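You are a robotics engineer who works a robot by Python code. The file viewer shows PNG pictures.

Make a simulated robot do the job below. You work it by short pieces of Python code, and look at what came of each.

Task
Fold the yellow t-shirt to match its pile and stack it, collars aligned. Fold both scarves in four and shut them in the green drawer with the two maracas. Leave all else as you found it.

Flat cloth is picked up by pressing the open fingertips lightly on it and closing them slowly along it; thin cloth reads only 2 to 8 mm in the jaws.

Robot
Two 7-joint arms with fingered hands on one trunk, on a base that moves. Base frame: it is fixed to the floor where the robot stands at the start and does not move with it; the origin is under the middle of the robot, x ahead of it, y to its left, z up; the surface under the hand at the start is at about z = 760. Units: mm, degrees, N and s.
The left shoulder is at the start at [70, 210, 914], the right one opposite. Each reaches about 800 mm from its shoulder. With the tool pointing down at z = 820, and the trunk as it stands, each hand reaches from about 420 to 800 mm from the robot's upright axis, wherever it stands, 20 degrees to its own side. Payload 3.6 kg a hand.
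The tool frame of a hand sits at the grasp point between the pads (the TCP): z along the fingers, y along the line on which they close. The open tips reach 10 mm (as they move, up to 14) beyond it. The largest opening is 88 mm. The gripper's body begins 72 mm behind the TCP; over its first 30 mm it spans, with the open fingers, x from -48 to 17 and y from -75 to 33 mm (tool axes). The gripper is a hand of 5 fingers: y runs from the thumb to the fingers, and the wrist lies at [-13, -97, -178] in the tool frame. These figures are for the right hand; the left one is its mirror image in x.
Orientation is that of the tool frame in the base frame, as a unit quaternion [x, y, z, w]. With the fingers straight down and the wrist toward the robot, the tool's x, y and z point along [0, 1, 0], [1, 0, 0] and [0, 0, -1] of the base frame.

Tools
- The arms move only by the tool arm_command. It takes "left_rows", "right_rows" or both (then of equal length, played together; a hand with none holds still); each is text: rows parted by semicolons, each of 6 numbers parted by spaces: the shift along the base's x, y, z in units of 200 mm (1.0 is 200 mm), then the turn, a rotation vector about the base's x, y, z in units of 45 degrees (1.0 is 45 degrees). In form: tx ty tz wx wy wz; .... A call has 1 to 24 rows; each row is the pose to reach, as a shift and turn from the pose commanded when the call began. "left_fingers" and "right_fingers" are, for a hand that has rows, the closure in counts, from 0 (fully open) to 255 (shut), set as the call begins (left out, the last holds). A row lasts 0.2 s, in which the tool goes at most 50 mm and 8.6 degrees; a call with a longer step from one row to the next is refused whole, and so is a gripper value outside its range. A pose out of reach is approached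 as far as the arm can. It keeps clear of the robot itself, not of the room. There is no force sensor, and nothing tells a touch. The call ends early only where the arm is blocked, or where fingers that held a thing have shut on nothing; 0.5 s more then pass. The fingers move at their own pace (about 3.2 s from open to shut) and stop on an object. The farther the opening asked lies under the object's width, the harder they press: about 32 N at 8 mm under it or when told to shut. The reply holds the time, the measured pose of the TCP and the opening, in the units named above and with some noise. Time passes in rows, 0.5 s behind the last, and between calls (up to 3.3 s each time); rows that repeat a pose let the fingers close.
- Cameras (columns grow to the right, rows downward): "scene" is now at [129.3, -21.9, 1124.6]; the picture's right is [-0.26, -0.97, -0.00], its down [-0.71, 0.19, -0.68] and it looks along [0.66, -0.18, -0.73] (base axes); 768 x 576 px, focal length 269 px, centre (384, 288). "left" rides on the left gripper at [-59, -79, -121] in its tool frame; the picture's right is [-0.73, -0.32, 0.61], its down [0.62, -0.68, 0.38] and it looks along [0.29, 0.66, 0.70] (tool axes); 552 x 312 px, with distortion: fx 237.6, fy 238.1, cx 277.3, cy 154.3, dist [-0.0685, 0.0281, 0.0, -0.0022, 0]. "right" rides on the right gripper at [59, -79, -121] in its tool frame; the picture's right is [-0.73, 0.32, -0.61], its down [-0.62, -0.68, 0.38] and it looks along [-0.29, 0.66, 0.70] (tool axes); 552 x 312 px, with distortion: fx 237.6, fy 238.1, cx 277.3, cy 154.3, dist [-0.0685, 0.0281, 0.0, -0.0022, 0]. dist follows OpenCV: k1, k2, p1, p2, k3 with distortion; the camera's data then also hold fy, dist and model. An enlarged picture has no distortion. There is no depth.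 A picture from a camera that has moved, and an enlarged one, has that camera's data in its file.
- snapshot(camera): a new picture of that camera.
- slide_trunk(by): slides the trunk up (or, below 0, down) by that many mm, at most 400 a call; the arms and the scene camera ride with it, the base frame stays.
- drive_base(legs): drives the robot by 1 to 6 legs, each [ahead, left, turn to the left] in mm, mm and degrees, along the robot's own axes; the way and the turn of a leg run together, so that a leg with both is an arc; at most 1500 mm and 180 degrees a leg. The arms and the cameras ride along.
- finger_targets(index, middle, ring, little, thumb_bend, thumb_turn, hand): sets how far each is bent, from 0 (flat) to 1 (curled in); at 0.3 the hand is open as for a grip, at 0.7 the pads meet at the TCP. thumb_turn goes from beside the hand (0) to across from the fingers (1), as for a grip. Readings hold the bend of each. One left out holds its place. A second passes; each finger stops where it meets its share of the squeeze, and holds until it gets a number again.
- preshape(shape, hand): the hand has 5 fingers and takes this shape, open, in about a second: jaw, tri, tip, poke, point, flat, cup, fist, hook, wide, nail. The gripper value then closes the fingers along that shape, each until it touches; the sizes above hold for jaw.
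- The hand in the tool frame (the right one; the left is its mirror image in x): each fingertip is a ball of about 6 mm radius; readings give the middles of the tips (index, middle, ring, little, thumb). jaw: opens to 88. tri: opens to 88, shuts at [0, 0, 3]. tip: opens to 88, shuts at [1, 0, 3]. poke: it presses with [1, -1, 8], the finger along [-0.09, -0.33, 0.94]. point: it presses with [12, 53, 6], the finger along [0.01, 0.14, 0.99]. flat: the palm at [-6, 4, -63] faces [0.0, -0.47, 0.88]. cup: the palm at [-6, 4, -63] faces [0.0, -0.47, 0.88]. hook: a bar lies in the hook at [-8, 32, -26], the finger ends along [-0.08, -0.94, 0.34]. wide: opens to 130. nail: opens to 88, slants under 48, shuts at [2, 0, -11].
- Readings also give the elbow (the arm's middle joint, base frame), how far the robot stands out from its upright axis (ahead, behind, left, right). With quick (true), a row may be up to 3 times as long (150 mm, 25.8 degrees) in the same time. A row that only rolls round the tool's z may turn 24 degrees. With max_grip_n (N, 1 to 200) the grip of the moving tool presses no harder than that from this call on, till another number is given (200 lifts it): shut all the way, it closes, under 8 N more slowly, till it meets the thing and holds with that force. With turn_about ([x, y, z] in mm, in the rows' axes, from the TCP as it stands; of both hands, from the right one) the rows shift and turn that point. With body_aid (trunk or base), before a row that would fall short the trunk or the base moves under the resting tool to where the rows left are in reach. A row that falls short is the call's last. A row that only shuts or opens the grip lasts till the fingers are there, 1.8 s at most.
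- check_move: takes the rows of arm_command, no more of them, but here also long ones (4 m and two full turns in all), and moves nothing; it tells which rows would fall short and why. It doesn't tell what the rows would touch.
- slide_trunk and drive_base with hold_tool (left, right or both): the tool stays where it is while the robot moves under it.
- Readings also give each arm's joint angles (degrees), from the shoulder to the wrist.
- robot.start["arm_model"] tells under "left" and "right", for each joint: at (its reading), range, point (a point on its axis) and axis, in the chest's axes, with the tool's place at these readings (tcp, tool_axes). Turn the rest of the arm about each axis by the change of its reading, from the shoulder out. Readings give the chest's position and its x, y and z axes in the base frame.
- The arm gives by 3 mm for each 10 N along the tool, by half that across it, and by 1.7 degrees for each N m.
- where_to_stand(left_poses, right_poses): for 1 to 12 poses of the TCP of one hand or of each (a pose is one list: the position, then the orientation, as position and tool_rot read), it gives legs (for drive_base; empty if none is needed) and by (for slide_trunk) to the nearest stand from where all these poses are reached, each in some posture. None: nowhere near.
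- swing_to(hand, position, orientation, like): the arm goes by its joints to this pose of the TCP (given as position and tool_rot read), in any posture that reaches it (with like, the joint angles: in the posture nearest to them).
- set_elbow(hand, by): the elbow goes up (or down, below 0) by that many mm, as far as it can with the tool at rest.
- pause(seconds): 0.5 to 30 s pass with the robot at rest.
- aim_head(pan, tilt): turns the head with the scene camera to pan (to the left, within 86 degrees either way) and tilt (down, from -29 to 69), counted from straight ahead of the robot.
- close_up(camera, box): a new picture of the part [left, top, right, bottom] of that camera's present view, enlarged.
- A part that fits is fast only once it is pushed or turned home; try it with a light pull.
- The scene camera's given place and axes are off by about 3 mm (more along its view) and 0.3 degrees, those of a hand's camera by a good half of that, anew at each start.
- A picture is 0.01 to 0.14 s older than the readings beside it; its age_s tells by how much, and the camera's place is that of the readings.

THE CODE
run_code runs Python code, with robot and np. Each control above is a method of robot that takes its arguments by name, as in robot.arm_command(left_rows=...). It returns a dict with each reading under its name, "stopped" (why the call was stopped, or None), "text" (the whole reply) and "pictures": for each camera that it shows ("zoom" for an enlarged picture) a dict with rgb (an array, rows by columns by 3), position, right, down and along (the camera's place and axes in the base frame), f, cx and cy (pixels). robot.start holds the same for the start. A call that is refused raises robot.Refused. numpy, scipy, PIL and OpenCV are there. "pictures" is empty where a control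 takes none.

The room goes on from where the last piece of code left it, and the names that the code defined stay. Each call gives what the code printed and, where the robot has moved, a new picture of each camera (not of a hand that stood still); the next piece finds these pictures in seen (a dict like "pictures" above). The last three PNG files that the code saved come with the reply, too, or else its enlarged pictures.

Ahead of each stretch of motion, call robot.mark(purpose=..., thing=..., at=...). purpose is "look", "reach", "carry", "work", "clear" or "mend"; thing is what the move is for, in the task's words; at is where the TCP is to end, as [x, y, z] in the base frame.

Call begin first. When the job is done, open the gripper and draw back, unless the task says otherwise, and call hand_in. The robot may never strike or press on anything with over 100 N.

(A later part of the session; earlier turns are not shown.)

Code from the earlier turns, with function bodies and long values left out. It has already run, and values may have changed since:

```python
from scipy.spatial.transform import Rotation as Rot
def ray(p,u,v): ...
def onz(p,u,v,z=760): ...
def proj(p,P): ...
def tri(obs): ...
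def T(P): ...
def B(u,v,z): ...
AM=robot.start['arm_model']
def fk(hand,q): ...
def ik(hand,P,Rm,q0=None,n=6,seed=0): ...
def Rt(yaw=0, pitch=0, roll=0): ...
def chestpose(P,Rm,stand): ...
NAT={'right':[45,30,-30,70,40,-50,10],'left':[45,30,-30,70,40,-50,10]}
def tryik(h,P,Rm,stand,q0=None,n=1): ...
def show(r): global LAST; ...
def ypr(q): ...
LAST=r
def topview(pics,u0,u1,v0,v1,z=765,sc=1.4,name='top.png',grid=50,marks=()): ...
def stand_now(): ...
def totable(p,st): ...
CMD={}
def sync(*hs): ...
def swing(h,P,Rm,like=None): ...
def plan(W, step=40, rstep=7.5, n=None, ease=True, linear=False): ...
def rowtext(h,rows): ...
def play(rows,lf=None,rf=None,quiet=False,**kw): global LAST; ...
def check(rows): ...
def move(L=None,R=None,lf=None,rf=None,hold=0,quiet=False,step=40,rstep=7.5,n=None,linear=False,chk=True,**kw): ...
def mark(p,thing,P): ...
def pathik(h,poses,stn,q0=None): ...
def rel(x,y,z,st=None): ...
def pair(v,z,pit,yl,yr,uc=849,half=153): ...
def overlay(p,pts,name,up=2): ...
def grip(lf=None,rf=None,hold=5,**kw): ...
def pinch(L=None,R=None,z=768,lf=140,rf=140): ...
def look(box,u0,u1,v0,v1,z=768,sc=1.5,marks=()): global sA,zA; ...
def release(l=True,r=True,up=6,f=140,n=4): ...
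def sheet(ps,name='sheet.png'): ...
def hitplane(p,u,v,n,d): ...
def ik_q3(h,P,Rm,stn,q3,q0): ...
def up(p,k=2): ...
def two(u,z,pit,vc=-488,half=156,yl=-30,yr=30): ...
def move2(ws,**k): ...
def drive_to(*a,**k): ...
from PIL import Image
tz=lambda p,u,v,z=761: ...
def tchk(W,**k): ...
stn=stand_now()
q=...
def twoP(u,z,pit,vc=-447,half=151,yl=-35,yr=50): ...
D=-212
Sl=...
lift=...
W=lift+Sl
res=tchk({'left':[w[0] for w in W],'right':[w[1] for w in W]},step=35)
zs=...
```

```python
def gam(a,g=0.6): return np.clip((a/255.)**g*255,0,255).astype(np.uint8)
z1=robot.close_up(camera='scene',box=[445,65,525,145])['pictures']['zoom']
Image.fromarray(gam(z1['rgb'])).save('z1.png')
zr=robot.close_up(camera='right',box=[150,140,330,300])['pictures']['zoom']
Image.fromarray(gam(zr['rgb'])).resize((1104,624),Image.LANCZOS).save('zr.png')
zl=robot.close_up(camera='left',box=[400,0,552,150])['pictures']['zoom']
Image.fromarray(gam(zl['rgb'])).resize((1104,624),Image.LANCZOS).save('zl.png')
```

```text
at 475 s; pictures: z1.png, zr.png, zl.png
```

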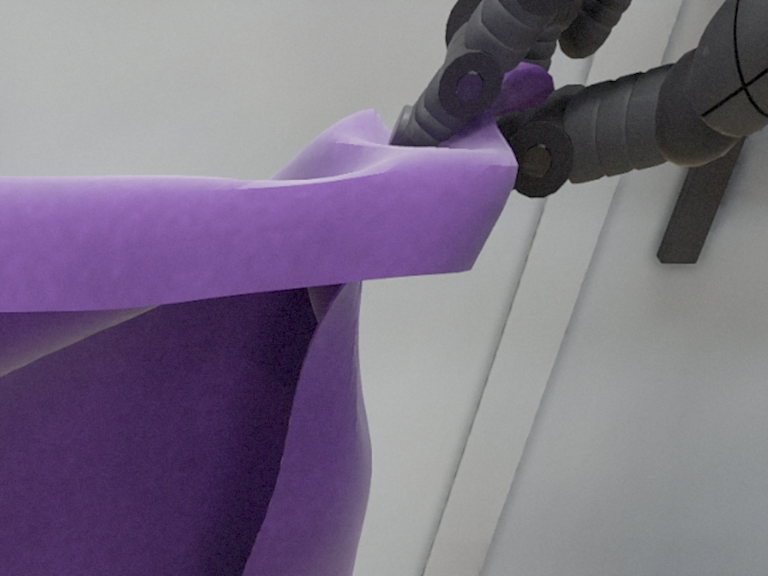

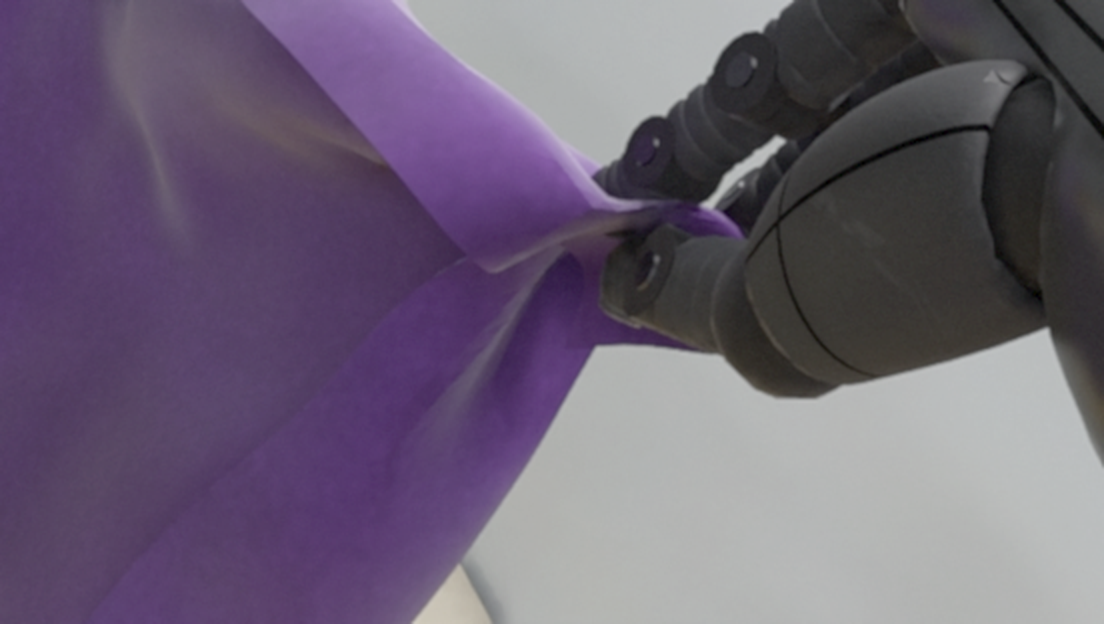

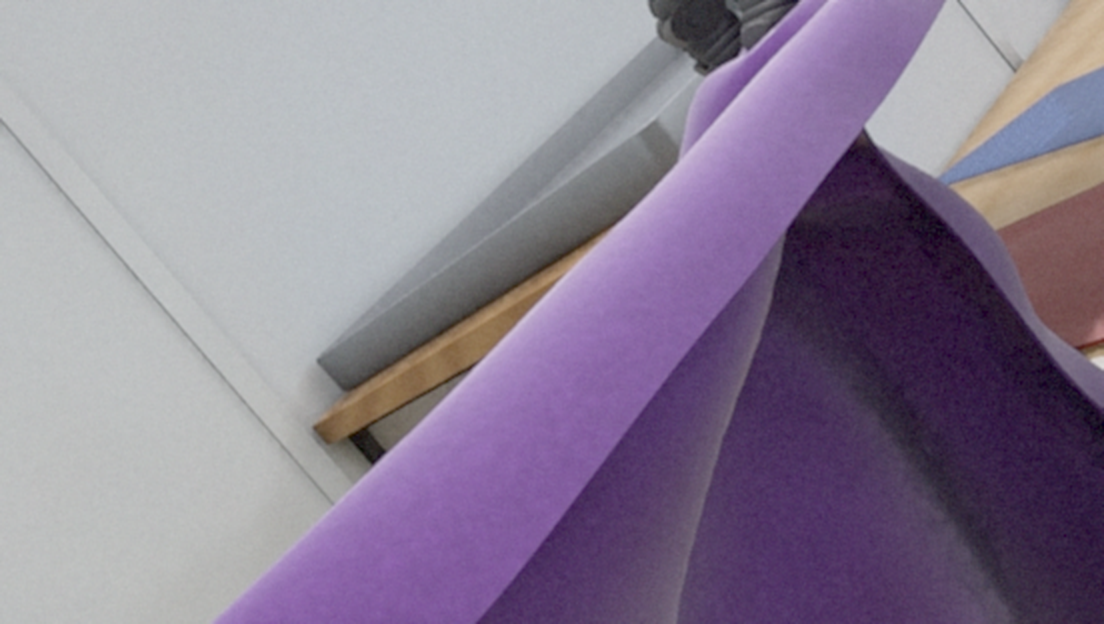

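```python
nU=B(1,0,0)-B(0,0,0)
def onu(p,x,y,u): 
    d=ray(p,x,y);o=p['position'];t=(u-T(o)[0])/(nU@d);return T(o+t*d)
for u in [750,770,790,810]:
    print(u,[onu(zs,x,y,u).round() for x,y in [(287,422),(485,388),(533,388),(168,100),(592,128),(300,148)]])
zr2=robot.snapshot(camera='right')['pictures']['right']
Image.fromarray(gam(zr2['rgb'])).resize((1104,624),Image.LANCZOS).save('r.png')
```

```text
750 [array([ 750., -345.,  826.]), array([ 750., -571.,  883.]), array([ 750., -624.,  883.]), array([ 750., -298., 1154.]), array([ 750., -601., 1138.]), array([ 750., -388., 1124.])]
770 [array([ 770., -341.,  805.]), array([ 770., -576.,  864.]), array([ 770., -632.,  864.]), array([ 770., -291., 1147.]), array([ 770., -608., 1130.]), array([ 770., -385., 1115.])]
790 [array([ 790., -337.,  783.]), array([ 790., -582.,  845.]), array([ 790., -640.,  845.]), array([ 790., -285., 1140.]), array([ 790., -615., 1122.]), array([ 790., -383., 1107.])]
810 [array([ 810., -333.,  762.]), array([ 810., -588.,  826.]), array([ 810., -648.,  826.]), array([ 810., -279., 1133.]), array([ 810., -623., 1114.]), array([ 810., -381., 1098.])]
at 475 s; pictures: r.png
```

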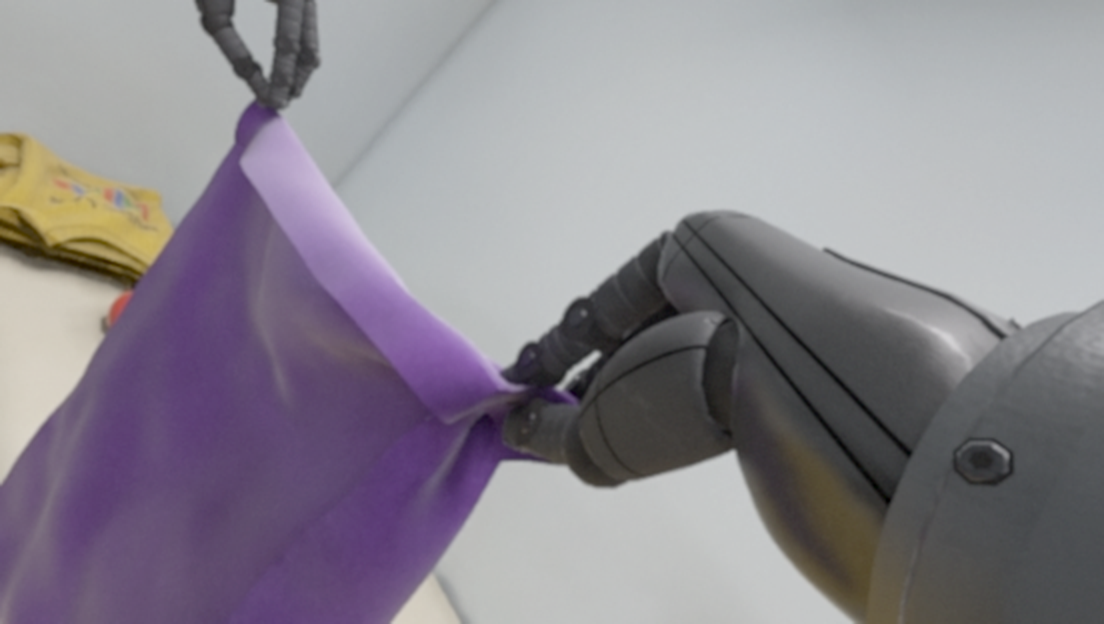

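```python
mark('work','purple scarf',[790,-609,1150])
r=move2([twoP(790,1150,44,half=162)],step=12,hold=2)
zs=robot.close_up(camera='scene',box=[260,40,530,320])['pictures']['zoom']
Image.fromarray(gam(zs['rgb'],0.75)).save('z.png')
z1=robot.close_up(camera='scene',box=[445,65,525,145])['pictures']['zoom']
Image.fromarray(gam(z1['rgb'])).save('z1.png')
zr=robot.close_up(camera='right',box=[150,140,330,300])['pictures']['zoom']
Image.fromarray(gam(zr['rgb'])).resize((1104,624),Image.LANCZOS).save('zr.png')
```

```text
t 475.7 stopped None base [ 167.9 -436.1] 0.5 zc 1117.6
  left [ 789.3 -285.5 1150.7] ypr [-35.3  44.    0.3] gap 0.0 q [ 80.9  55.5 -60.5 104.4  68.3 -33.6  20.2] el [ 430.6   13.4 1101. ]
  right [ 790.2 -608.3 1149.5] ypr [49.8 44.   0. ] gap 0.0 q [ 56.5  32.2 -11.1  92.5 -99.   66.3 158.6] el [ 476.5 -804.2  997. ]
  >> ["left joints allow a turn about the tool's z of: [0.0, -180.0]", "right joints allow a turn about the tool's z of: [10.0, -50.0]"]
at 478 s; pictures: scene, right, left, z.png, z1.png, zr.png
```

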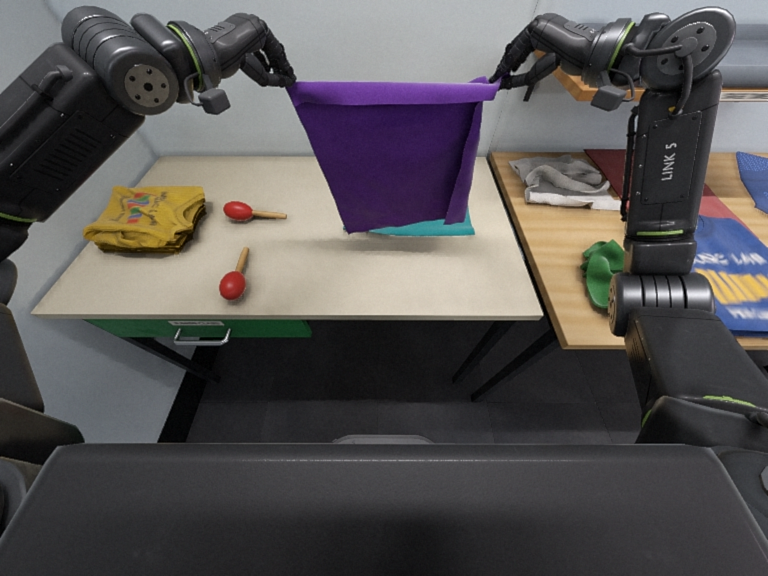

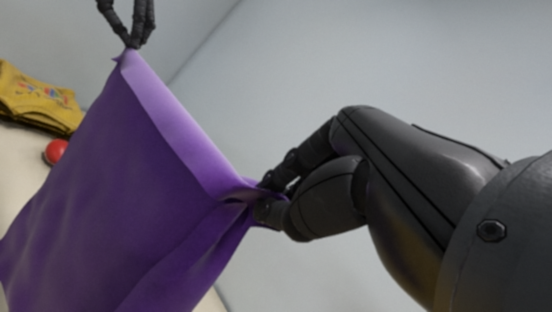

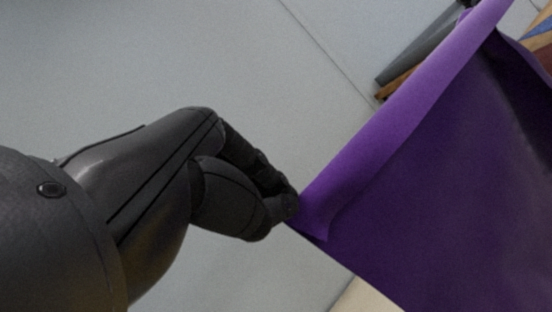

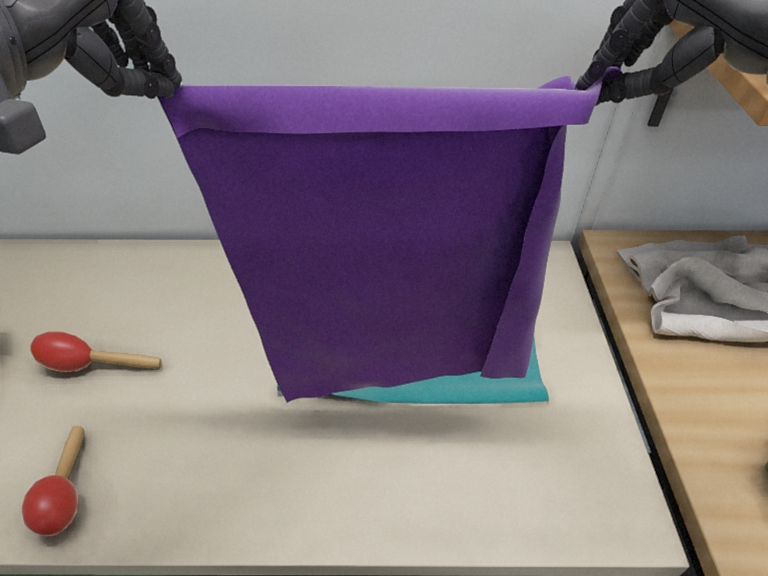

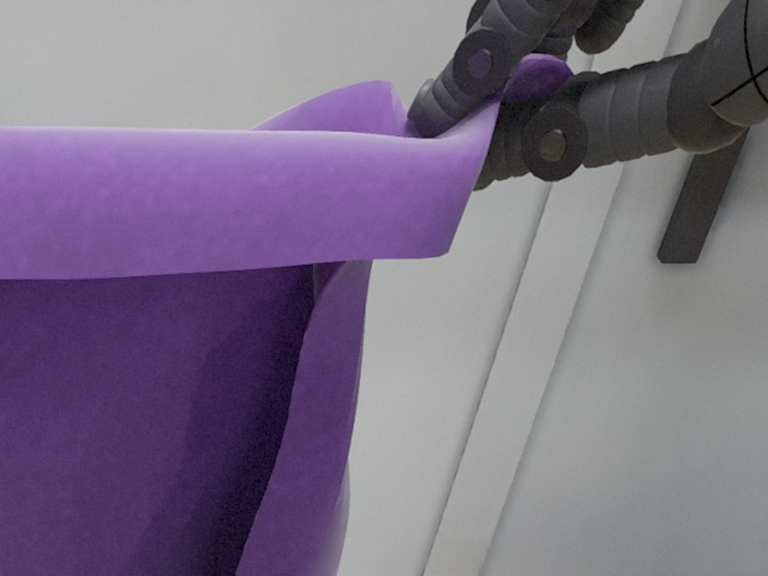

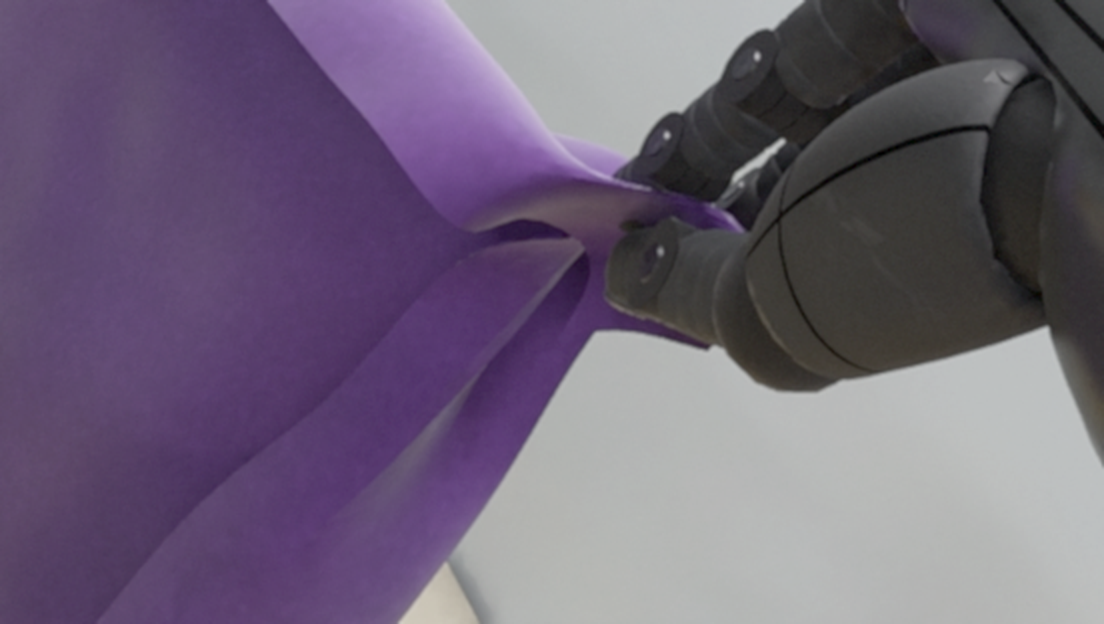

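```python
mark('mend','purple scarf',[680,-600,1000])
r=move2([twoP(785,1115,42,half=158),twoP(755,1075,38,half=157),twoP(710,1030,32,half=156),twoP(680,1000,28,half=155)],step=30,quiet=True)
r=move(R=[([680,-606,1002],None),([682,-630,1005],Rt(55,24))],rf=140,n=6,quiet=True)
r=move(L=[([680,-250,970],Rt(-45,22)),([690,-215,935],Rt(-55,16))],R=[([730,-600,980],Rt(62,16)),([790,-500,890],Rt(75,8))],step=30)
look(None,580,900,-720,-150,z=763,sc=1.8)
```

```text
t 484.4 stopped None base [ 167.9 -436.1] 0.5 zc 1119.0
  left [ 689.  -214.4  935.7] ypr [-54.9  16.   -0.1] gap 0.0 q [ 65.2  69.7 -66.9 107.2 105.1 -43.2 -29.5] el [ 359.9   52.2 1075. ]
  right [ 789.7 -499.7  890.2] ypr [75.1  7.8  0.1] gap 39.4 q [ 63.5  23.7 -51.3  66.7 -92.4  70.2 134. ] el [ 508.9 -747.7 1006. ]
  >> ["left joints allow a turn about the tool's z of: [90.0, -190.0]", "right joints allow a turn about the tool's z of: [30.0, -30.0]"]
at 485 s; pictures: scene, right, left, top.png, z.png
```

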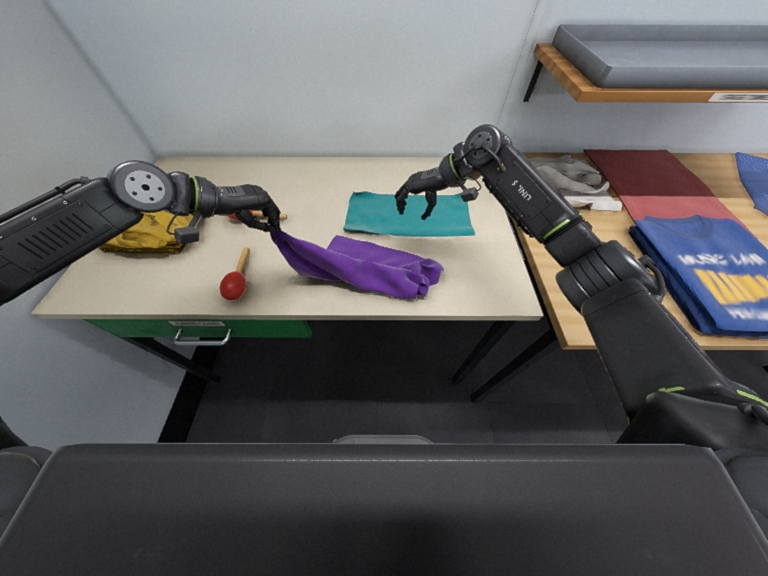

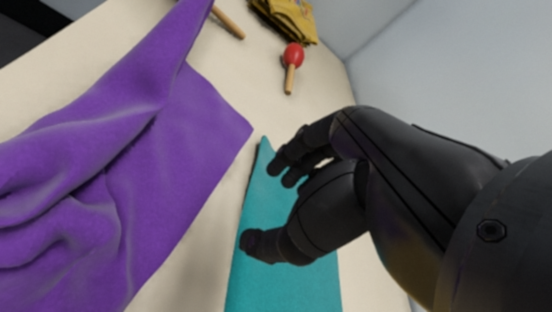

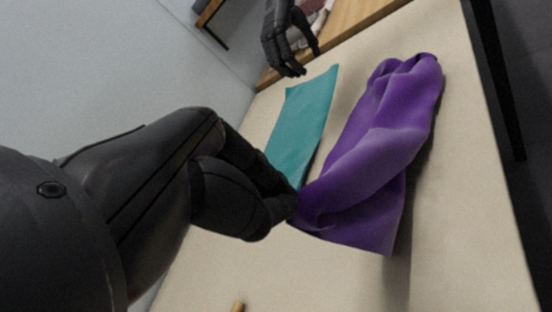

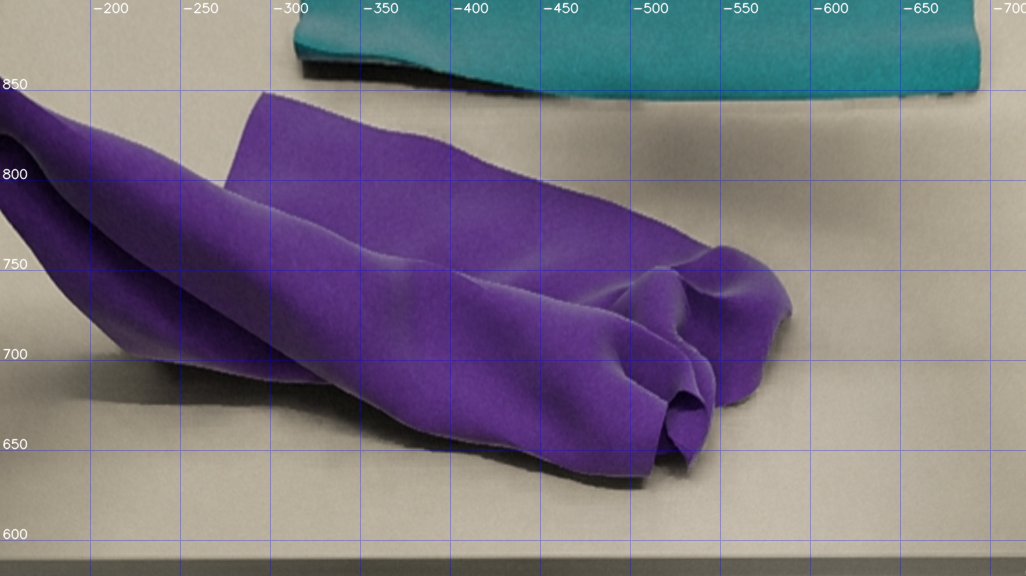

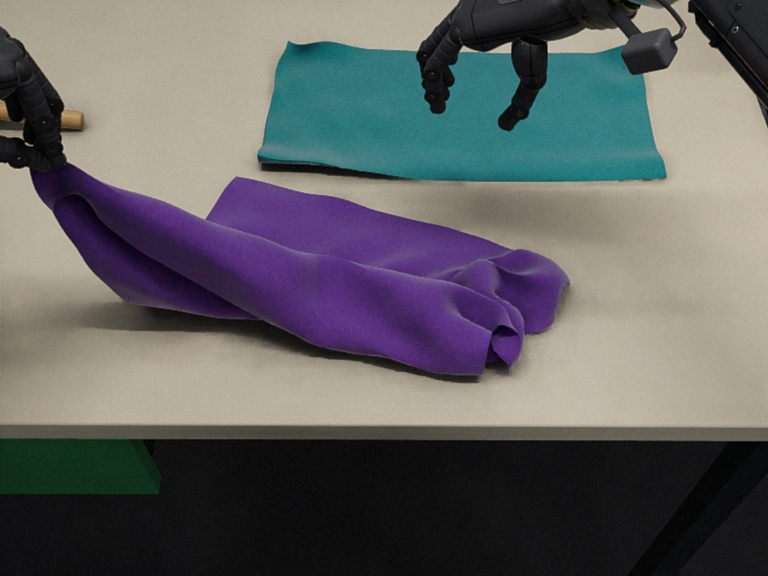

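```python
X,e=tri([(zA,237,176),(seen['right'],253,129)]);print('B',T(X),e)
mark('reach','purple scarf',[818,-325,767])
r=move(R=[([812,-360,830],Rt(70,6)),([818,-325,790],Rt(68,6)),([818,-325,767],None)],rf=158,step=25,quiet=True)
print(r['right_position'][2],r['right_fingertips'])
r=grip(None,255,hold=1,max_grip_n=15)
print(r['right_fingertips'])
mark('work','purple scarf',[795,-375,860])
r=move(R=[([816,-327,790],None),([795,-375,860],Rt(58,12))],step=25)
look(None,580,950,-720,-150,z=763,sc=1.5)
```

```text
B [ 843.8 -298.4  765.1] [2.8670098197311007, 2.8670098197307805]
right hand would fall short: row 10, 11 (row 10: the arm is stretched; short by 21.0 mm and 0.0 degrees; the last pose is in reach with the trunk moved by -50.0 mm; with body_aid the robot looks for a place from which the rows are in reach)
right fingertips at the last pose, as now bent (base frame): [[715.0, -504.0, 767.0], [727.0, -513.0, 767.0], [738.0, -521.0, 769.0], [748.0, -528.0, 780.0], [688.0, -549.0, 762.0]]
Traceback (most recent call last):
  File "code140", line 3, in <module>
    r=move(R=[([812,-360,830],Rt(70,6)),([818,-325,790],Rt(68,6)),([818,-325,767],None)],rf=158,step=25,quiet=True)
  File "code12", line 70, in move
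    print(c['text']);raise RuntimeError('unreachable')
                     ^^^^^^^^^^^^^^^^^^^^^^^^^^^^^^^^^
RuntimeError: unreachable
at 485 s; pictures: scene
```

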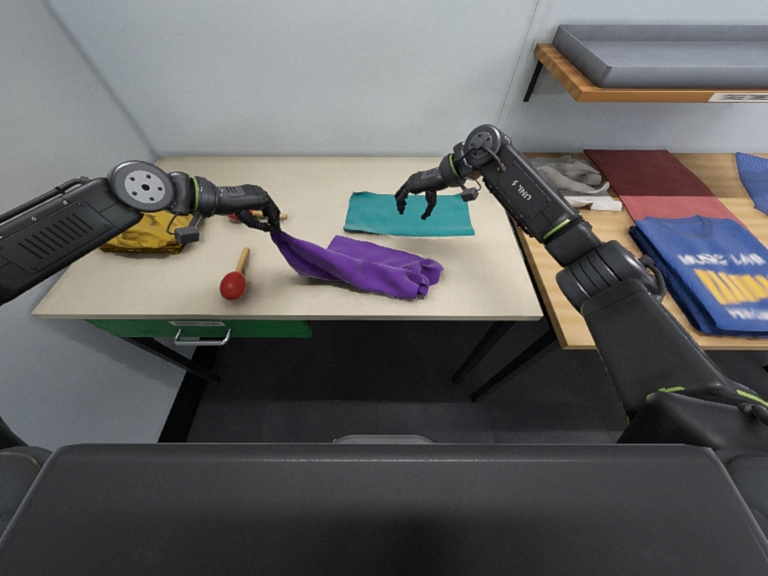

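```python
mark('reach','purple scarf',[816,-326,767])
r=robot.slide_trunk(by=-60);show(r);sync()
r=move(R=[([812,-370,822],Rt(70,6)),([816,-326,790],Rt(68,6)),([816,-326,767],None)],rf=158,step=25,quiet=True)
print(r['right_position'][2],r['right_fingertips'])
r=grip(None,255,hold=1,max_grip_n=15)
print(r['right_fingertips'])
mark('work','purple scarf',[795,-375,860])
r=move(R=[([814,-328,790],None),([795,-375,860],Rt(58,12))],step=25)
look(None,580,950,-720,-150,z=763,sc=1.5)
```

```text
t 486.6 stopped None base [ 167.9 -436.1] 0.5 zc 1057.7
  left [ 689.1 -214.6  876.4] ypr [-54.9  16.   -0. ] gap 0.0 q [ 67.8  70.  -69.7 107.2 106.  -42.5 -29.7] el [ 360.6   53.4 1018. ]
  right [ 789.3 -499.9  831.5] ypr [75.1  7.8  0.1] gap 39.4 q [ 63.6  23.8 -51.3  67.  -92.4  70.4 134.3] el [ 509.1 -748.7  945. ]
772.2 [[5.0, 22.0, 2.7], [-8.5, 23.5, 2.6], [-22.9, 23.2, 0.5], [-34.7, 25.1, -9.7], [0.9, -22.1, 2.5]]
t 492.8 stopped None base [ 167.9 -436.1] 0.5 zc 1059.1
  left [ 688.7 -214.8  876.3] ypr [-54.9  16.1  -0. ] gap 0.0 q [ 67.6  69.8 -69.8 107.  105.8 -42.4 -29.8] el [ 361.8   52.7 1018.1]
  right [ 817.2 -325.5  770.4] ypr [67.9  6.4 -0.3] gap 0.0 q [ 72.2  -6.9 -69.8  29.1 -88.6  50.3 134.5] el [ 530.9 -581.1  977. ]
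  >> ["right joints allow a turn about the tool's z of: [10.0, 0.0]"]
[[6.0, 0.8, 3.0], [-9.4, -2.1, 2.9], [-22.9, -0.1, 0.3], [-36.2, -1.1, -10.8], [-0.5, -0.9, 3.1]]
t 494.7 stopped None base [ 167.9 -436.1] 0.5 zc 1058.8
  left [ 689.7 -214.6  875.7] ypr [-54.9  16.   -0.1] gap 0.0 q [ 67.7  69.9 -69.7 107.1 105.9 -42.4 -29.8] el [ 360.9   52.5 1018. ]
  right [ 795.7 -375.2  859. ] ypr [58.  12.2 -0.1] gap 0.0 q [  73.4   16.7  -70.9   72.5 -103.8   49.2  172.3] el [ 533. -707.  982.]
  >> ["right joints allow a turn about the tool's z of: [0.0, -50.0]"]
at 496 s; pictures: scene, right, left, top.png, z.png
```

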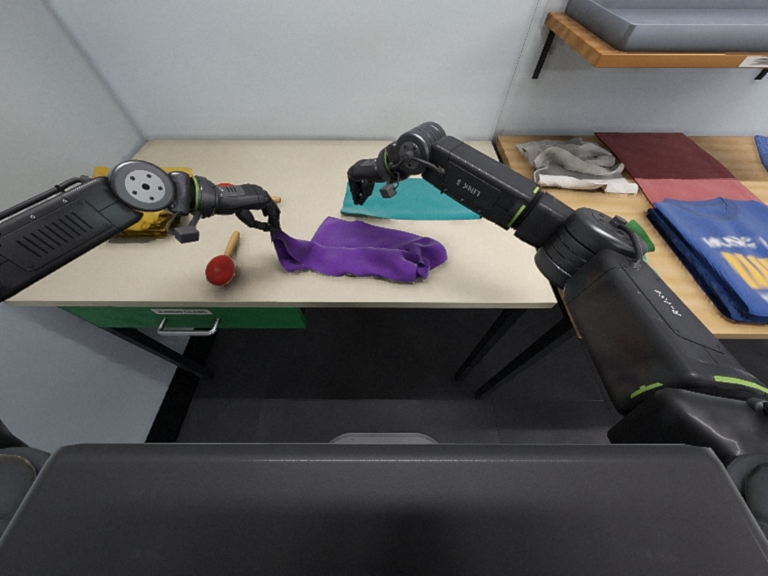

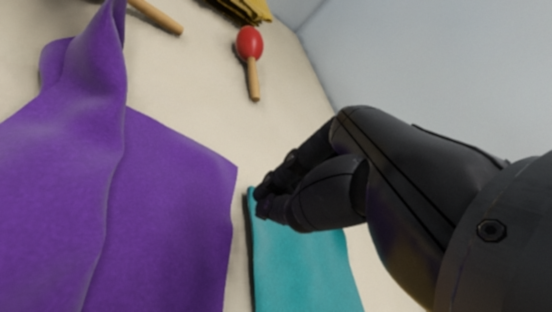

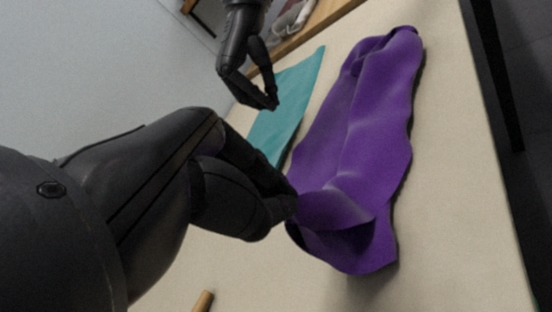

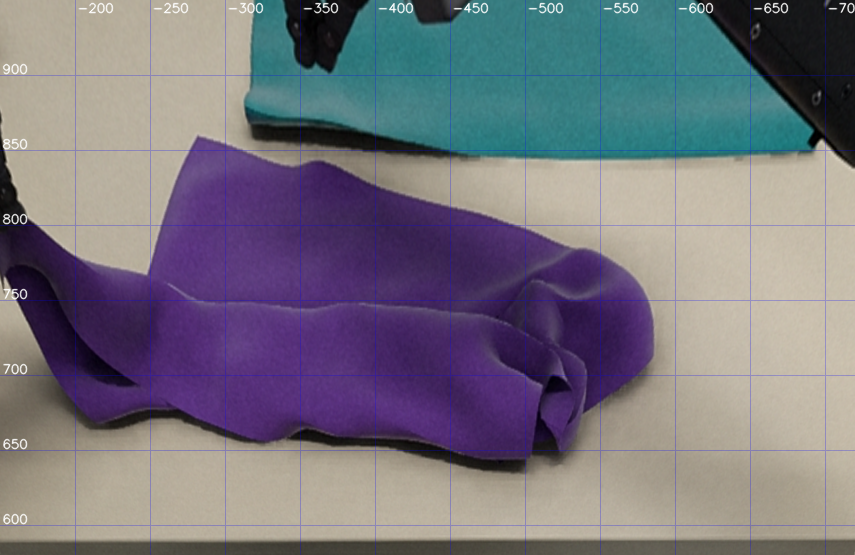

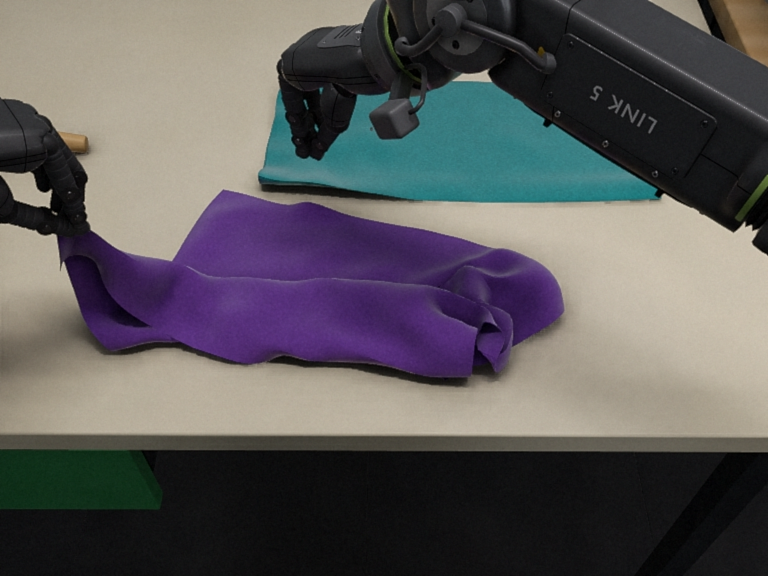

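```python
X,e=tri([(zA,222,190),(seen['right'],238,166)]);print('B',T(X),e)
def Rv(yaw,tilt,pitch=0): return Rot.from_euler('y',-tilt,degrees=True).as_matrix()@Rt(yaw,pitch)
def twoQ(u,z,t,vc=-447,half=152,yl=-95,yr=45): return ([u,vc+half,z],Rv(yl,t)),([u,vc-half,z],Rt(yr,t))
LP=(CMD['left'][0],CMD['left'][1])
pre=[(LP,([826,-312,767],Rt(68,1))),(LP,([815,-350,850],Rt(62,8)))]
lift=[(([715,-250,960],Rv(-75,15)),([785,-480,950],Rt(55,22))),(([745,-285,1060],Rv(-88,30)),([770,-570,1060],Rt(48,35))),twoQ(770,1145,42)]
Sl=[twoQ(u+D,z,p) for u,z,p in [(1040,1135,42),(1030,1118,40),(980,1085,36),(900,1012,28),(832,940,18),(822,912,14),(860,905,10),(925,865,4),(975,812,-2),(990,788,-2),(997,776,-2)]]
for W in [pre,pre+lift,pre+lift+Sl]:
    print(tchk({'left':[w[0] for w in W],'right':[w[1] for w in W]},step=35))
```

```text
B [ 854.8 -281.9  764.8] [1.570908408853738, 1.5709084088538585]
['right hand would fall short: row 4, 5 (row 4: the arm is stretched; short by 8.0 mm and 2.0 degrees; another posture of the arm reaches the last pose; with body_aid the robot looks for a place from which the rows are in reach)']
['right hand would fall short: row 4 (row 4: the arm is stretched; short by 8.0 mm and 4.0 degrees; another posture of the arm reaches the last pose; with body_aid the robot looks for a place from which the rows are in reach)']
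['right hand would fall short: row 3, 18, 19, 20, 21, 22 (row 3: the arm is stretched; short by 9.0 mm and 4.0 degrees; another posture of the arm reaches the last pose; with body_aid the robot looks for a place from which the rows are in reach)']
at 499 s; pictures: scene
```

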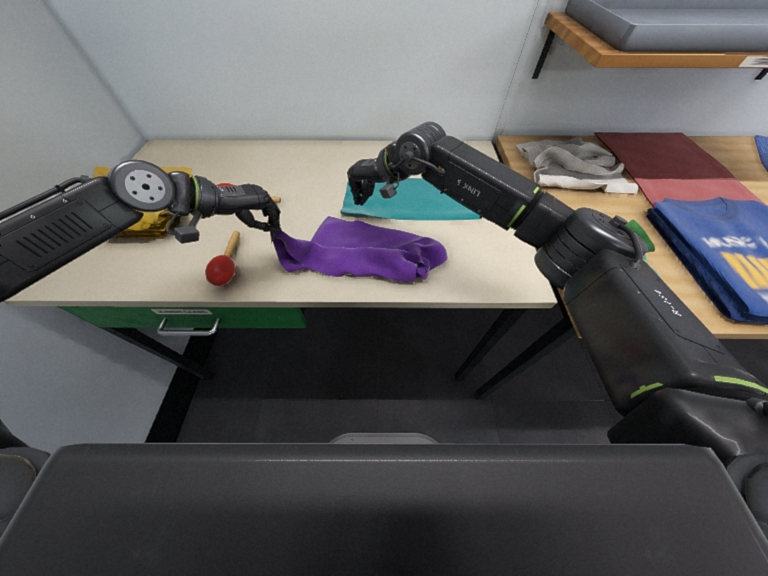

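```python
stn=stand_now();print(stn,NAT)
for yaw in [30,40,50,60]:
    for P in [[820,-306,767],[812,-345,860]]:
        e,q,m,el=tryik('right',np.array(P,float),Rt(yaw,1),stn,q0=np.array([75,10,-80,60,60,-50,20.]))
        print(yaw,P,round(e,1),q.round(),round(m,1),totable(el,stn).round())
```

```text
(np.float64(172.85189722844842), np.float64(-436.3449800611047), np.float64(0.5), np.float64(1058.8)) {'right': [45, 30, -30, 70, 40, -50, 10], 'left': [45, 30, -30, 70, 40, -50, 10]}
30 [820, -306, 767] 0.0 [ 75.  -9. -85.  40.  59. -48.  27.] 14.5 [ 531. -568.  984.]
30 [812, -345, 860] 0.0 [ 89.   4. -93.  61.  70. -54.  35.] 27.1 [ 551. -635. 1053.]
40 [820, -306, 767] 0.0 [ 75.  -9. -83.  37.  68. -46.   8.] 14.4 [ 531. -568.  984.]
40 [812, -345, 860] 0.0 [ 87.   5. -90.  59.  77. -52.  18.] 27.7 [ 550. -639. 1045.]
50 [820, -306, 767] 0.0 [ 75. -11. -80.  30.  79. -46. -13.] 12.3 [ 529. -558.  986.]
50 [812, -345, 860] 0.0 [ 86.   4. -87.  54.  85. -52.   1.] 27.3 [ 550. -636. 1039.]
60 [820, -306, 767] 1.8 [ 76. -18. -74.  12.  91. -49. -40.] 4.8 [ 518. -520.  999.]
60 [812, -345, 860] 0.0 [ 85.   2. -85.  48.  94. -54. -18.] 25.5 [ 549. -627. 1036.]
at 499 s; pictures: none, as the robot has not moved
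```

```python
e,q1,m,el=tryik('right',np.array([812,-335,865.]),Rt(45,1),stn,q0=np.array([75,10,-80,60,60,-50,20.]))
q0=np.array(LAST['right_joint angles'])
for t in np.linspace(0,1,7):
    pp,RR,pts=fk('right',q0+(q1-q0)*t);print(totable(pp,stn).round())
mark('mend','purple scarf',[812,-335,865])
r=swing('right',[812,-335,865],Rt(45,1),like=q1)
LP=(CMD['left'][0],CMD['left'][1])
pre=[(LP,([820,-306,767],Rt(45,1))),(LP,([815,-350,850],Rt(40,8)))]
def twoQ(u,z,t,vc=-447,half=152,yl=-95,yr=10): return ([u,vc+half,z],Rv(yl,t)),([u,vc-half,z],Rt(yr,t))
lift=[(([715,-250,960],Rv(-75,15)),([785,-480,950],Rt(28,22))),(([745,-285,1060],Rv(-88,30)),([770,-570,1060],Rt(16,35))),twoQ(770,1145,42)]
Sl=[twoQ(u+D,z,p) for u,z,p in [(1040,1135,42),(1030,1118,40),(980,1085,36),(900,1012,28),(832,940,18),(822,912,14),(860,905,10),(925,865,4),(975,812,-2),(990,788,-2),(997,776,-2)]]
for W in [pre,pre+lift,pre+lift+Sl]:
    print(tchk({'left':[w[0] for w in W],'right':[w[1] for w in W]},step=35))
```

```text
[ 794. -373.  862.]
[ 782. -304.  921.]
[ 807. -275.  983.]
[ 858. -283. 1007.]
[ 894. -308.  976.]
[ 880. -330.  914.]
[ 812. -335.  865.]
t 503.5 stopped None base [ 167.9 -436.1] 0.5 zc 1058.8
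  left [ 689.5 -214.6  875.7] ypr [-54.9  16.   -0.1] gap 0.0 q [ 67.7  69.9 -69.8 107.2 105.8 -42.4 -29.7] el [ 360.9   52.4 1019. ]
  right [ 812.2 -334.3  864.5] ypr [44.9  0.9 -0.2] gap 0.0 q [ 87.7   2.6 -89.   55.2  81.  -51.8  10.3] el [ 548.4 -630.3 1047. ]
['every row is in reach']
['every row is in reach']
['right hand would fall short: row 19 (row 19: joint 4 at its end (1 is at the shoulder); short by 12.0 mm and 1.0 degrees; another posture of the arm reaches the last pose; with body_aid the robot looks for a place from which the rows are in reach)']
at 505 s; pictures: scene, right
```

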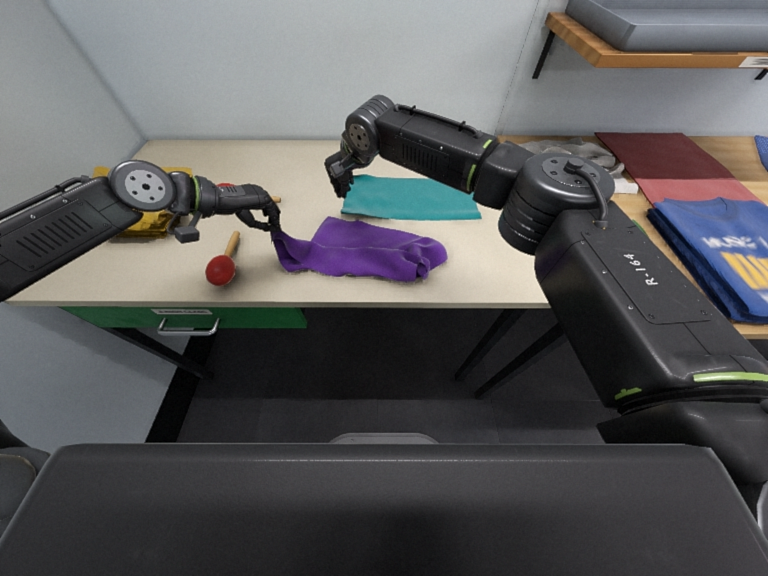

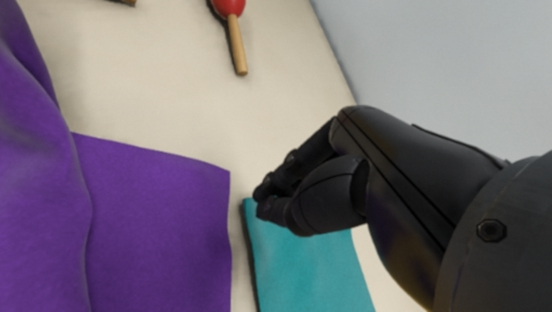

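```python
mark('mend','purple scarf',[815,-308,766.5])
r=move(R=[([814,-315,815],None),([815,-308,785],None),([815,-308,766.5],None)],rf=140,n=10,quiet=True)
print(r['right_position'][2],r['right_fingertips'])
r=grip(None,255,hold=1,max_grip_n=15)
print(r['right_fingertips'])
mark('work','purple scarf',[808,-340,835])
r=move(R=[([814,-310,790],None),([808,-340,835],Rt(41,7))],step=25)
look(None,580,950,-720,-150,z=763,sc=1.5)
```

```text
770.4 [[4.8, 24.2, 3.4], [-8.4, 26.5, 3.3], [-23.3, 25.6, -0.1], [-36.1, 28.6, -9.9], [0.4, -25.5, 2.7]]
t 511.2 stopped None base [ 167.9 -436.1] 0.5 zc 1058.9
  left [ 688.9 -214.8  876.2] ypr [-54.9  16.1  -0. ] gap 0.0 q [ 67.7  69.7 -69.8 107.  105.8 -42.4 -29.8] el [ 361.8   52.7 1018. ]
  right [ 815.3 -306.9  770.9] ypr [44.9  0.9 -0.2] gap 0.0 q [ 77.5  -7.2 -89.   38.7  78.1 -43.9   3. ] el [ 534.  -577.2  994. ]
  >> ["right joints allow a turn about the tool's z of: [50.0, -10.0]"]
[[4.4, 0.1, 2.6], [-9.2, 1.2, 3.9], [-22.6, -0.5, 0.7], [-35.3, 0.6, -9.8], [-1.3, -11.3, 3.2]]
t 512.9 stopped None base [ 167.9 -436.1] 0.5 zc 1059.1
  left [ 689.5 -214.4  875.7] ypr [-54.9  16.   -0.1] gap 0.0 q [ 67.6  69.9 -69.8 107.1 105.9 -42.3 -29.8] el [ 360.9   52.5 1019. ]
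  right [ 807.5 -338.9  834.8] ypr [41.1  7.1 -0.1] gap 0.0 q [ 84.6   8.1 -92.5  65.9  68.6 -43.4  25.7] el [ 547.1 -659.6 1029. ]
  >> ["right joints allow a turn about the tool's z of: [80.0, -50.0]"]
at 513 s; pictures: scene, right, top.png, z.png
```

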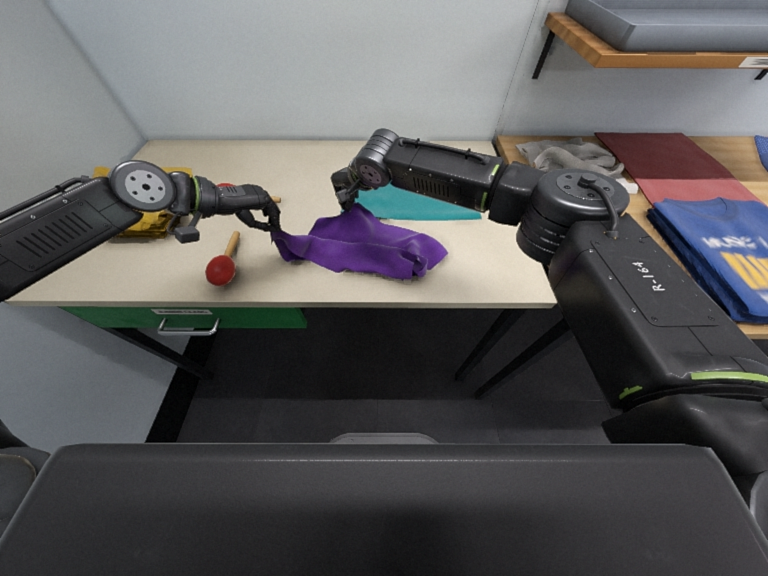

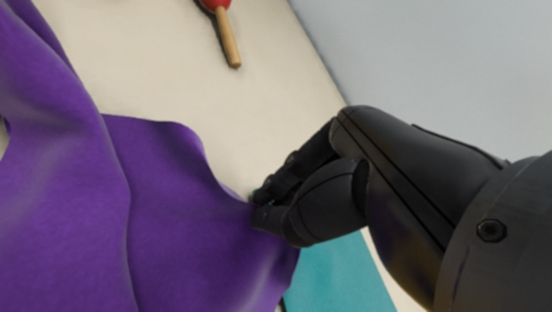

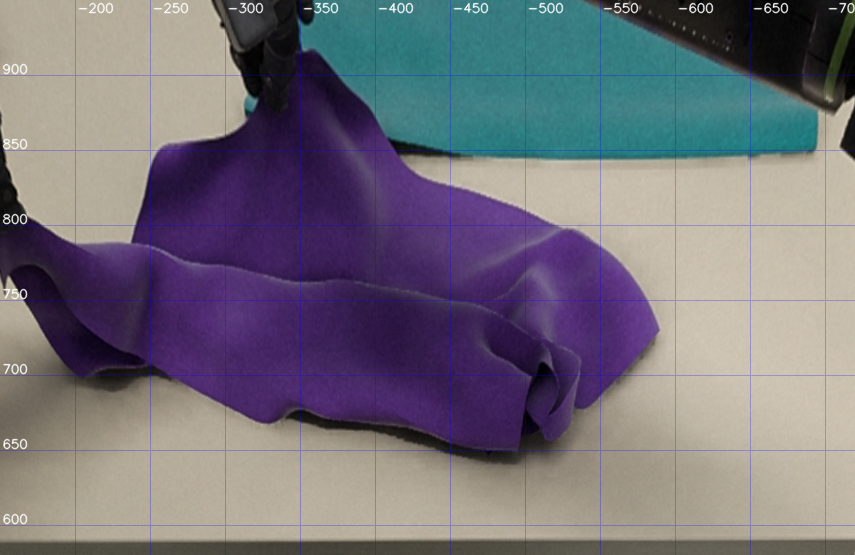

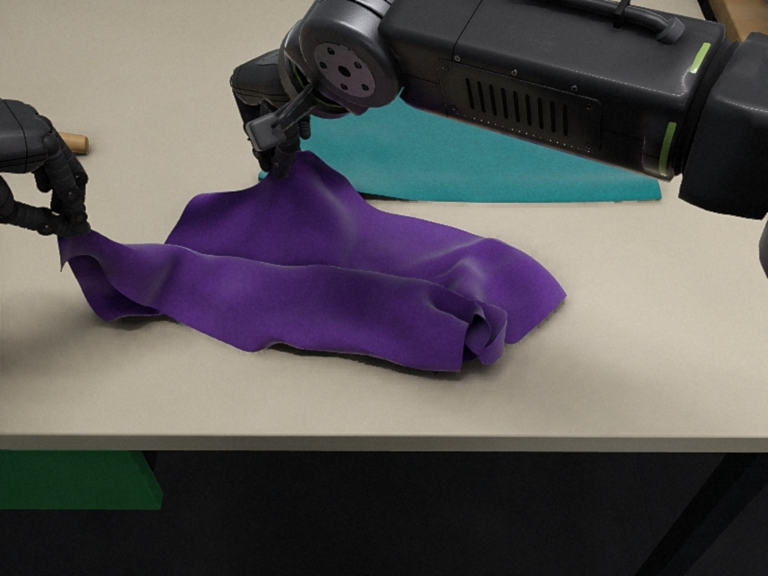

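```python
mark('work','purple scarf',[750,-595,1150])
lift=[(([705,-245,960],Rv(-72,15)),([770,-450,950],Rt(30,22))),(([725,-285,1060],Rv(-88,30)),([745,-555,1060],Rt(16,35))),twoQ(750,1150,42,half=148)]
r=move2(lift,step=35,hold=3)
zs=robot.close_up(camera='scene',box=[250,0,530,300])['pictures']['zoom']
Image.fromarray(gam(zs['rgb'],0.75)).save('z.png')
```

```text
t 517.2 stopped None base [ 167.9 -436.1] 0.5 zc 1059.0
  left [ 750.6 -299.9 1149. ] ypr [-93.8  -3.1  41.9] gap 0.0 q [106.4  43.4 -69.3  88.1 103.1 -70.4 -59.3] el [ 465.2  -34.2 1137. ]
  right [ 750.  -594.6 1149.6] ypr [10.  42.2 -0.1] gap 0.0 q [105.6  55.5 -77.1 118.3  43.1 -63.7  63.6] el [ 430.6 -883.  1118. ]
  >> ["left joints allow a turn about the tool's z of: [60.0, -200.0]", "right joints allow a turn about the tool's z of: [130.0, -140.0]"]
at 518 s; pictures: scene, right, left, z.png
```

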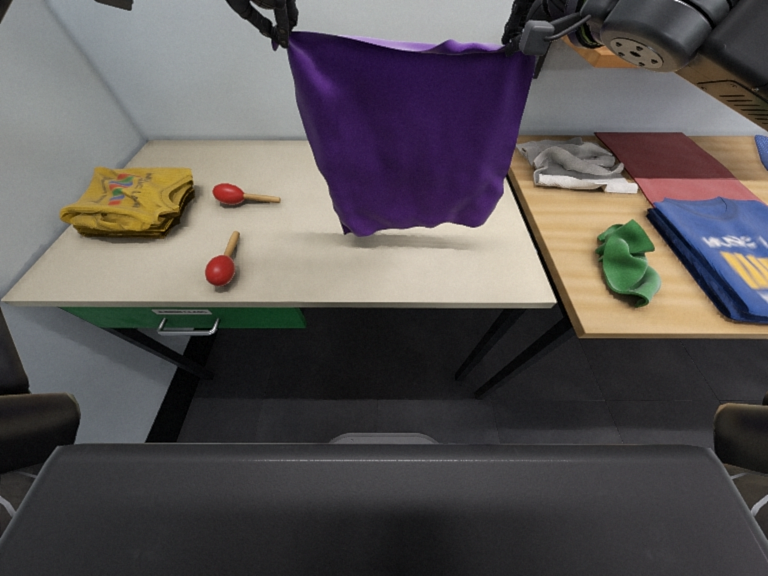

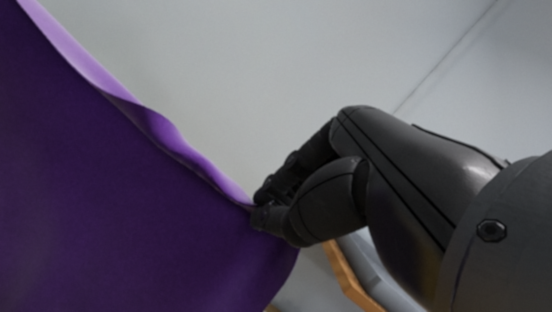

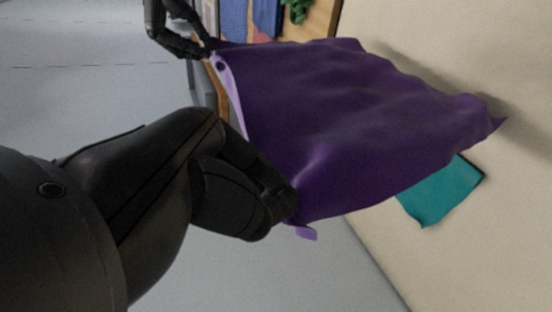

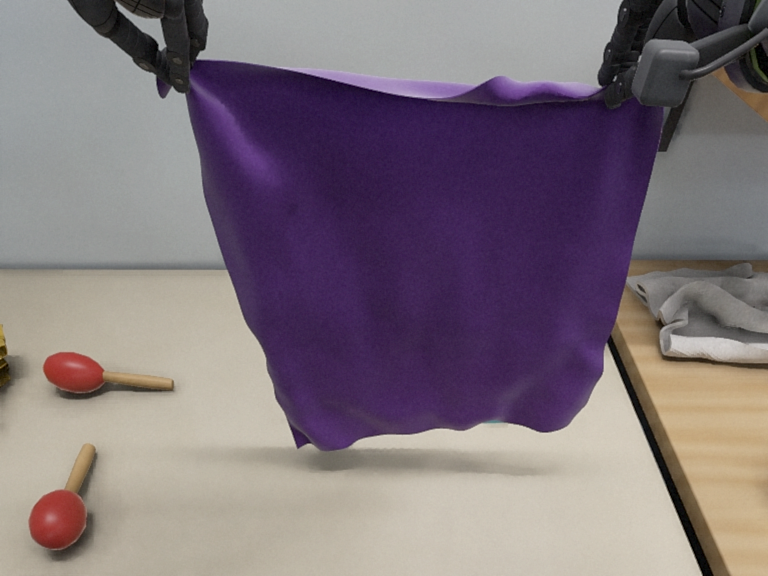

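```python
def twoQ(u,z,t,vc=-447,half=153,yl=-95,yr=22): return ([u,vc+half,z],Rv(yl,t)),([u,vc-half,z],Rt(yr,t))
D=-212
S1=[twoQ(u+D,z,p) for u,z,p in [(1030,1140,42),(1022,1115,40),(978,1082,36),(900,1010,27),(835,942,14)]]
S2=[twoQ(u+D,z,p) for u,z,p in [(826,912,10),(860,905,8),(925,865,4),(975,812,0),(990,788,0),(997,776,0)]]
W=S1+S2
res=tchk({'left':[w[0] for w in W],'right':[w[1] for w in W]},step=35);print(res)
if 'every row' in res[0]:
    mark('work','purple scarf',[623,-600,942])
    r=move2(S1,step=28,hold=1)
    look(None,580,900,-720,-200,z=763,sc=1.8)
```

```text
['every row is in reach']
t 523.2 stopped None base [ 167.9 -436.1] 0.5 zc 1058.4
  left [ 623.3 -295.   941.2] ypr [-94.7  -1.3  14.2] gap 0.0 q [ 89.2  59.3 -77.3 116.2 107.8 -65.  -44.3] el [ 417.5   23.3 1062. ]
  right [ 622.7 -599.8  942. ] ypr [22.1 14.   0.1] gap 0.0 q [ 94.   70.7 -86.3 140.   55.6 -61.3  57.4] el [ 371.8 -925.9 1069. ]
  >> ["left joints allow a turn about the tool's z of: [100.0, -200.0]", "right joints allow a turn about the tool's z of: [130.0, -170.0]"]
at 524 s; pictures: scene, right, left, top.png, z.png
```

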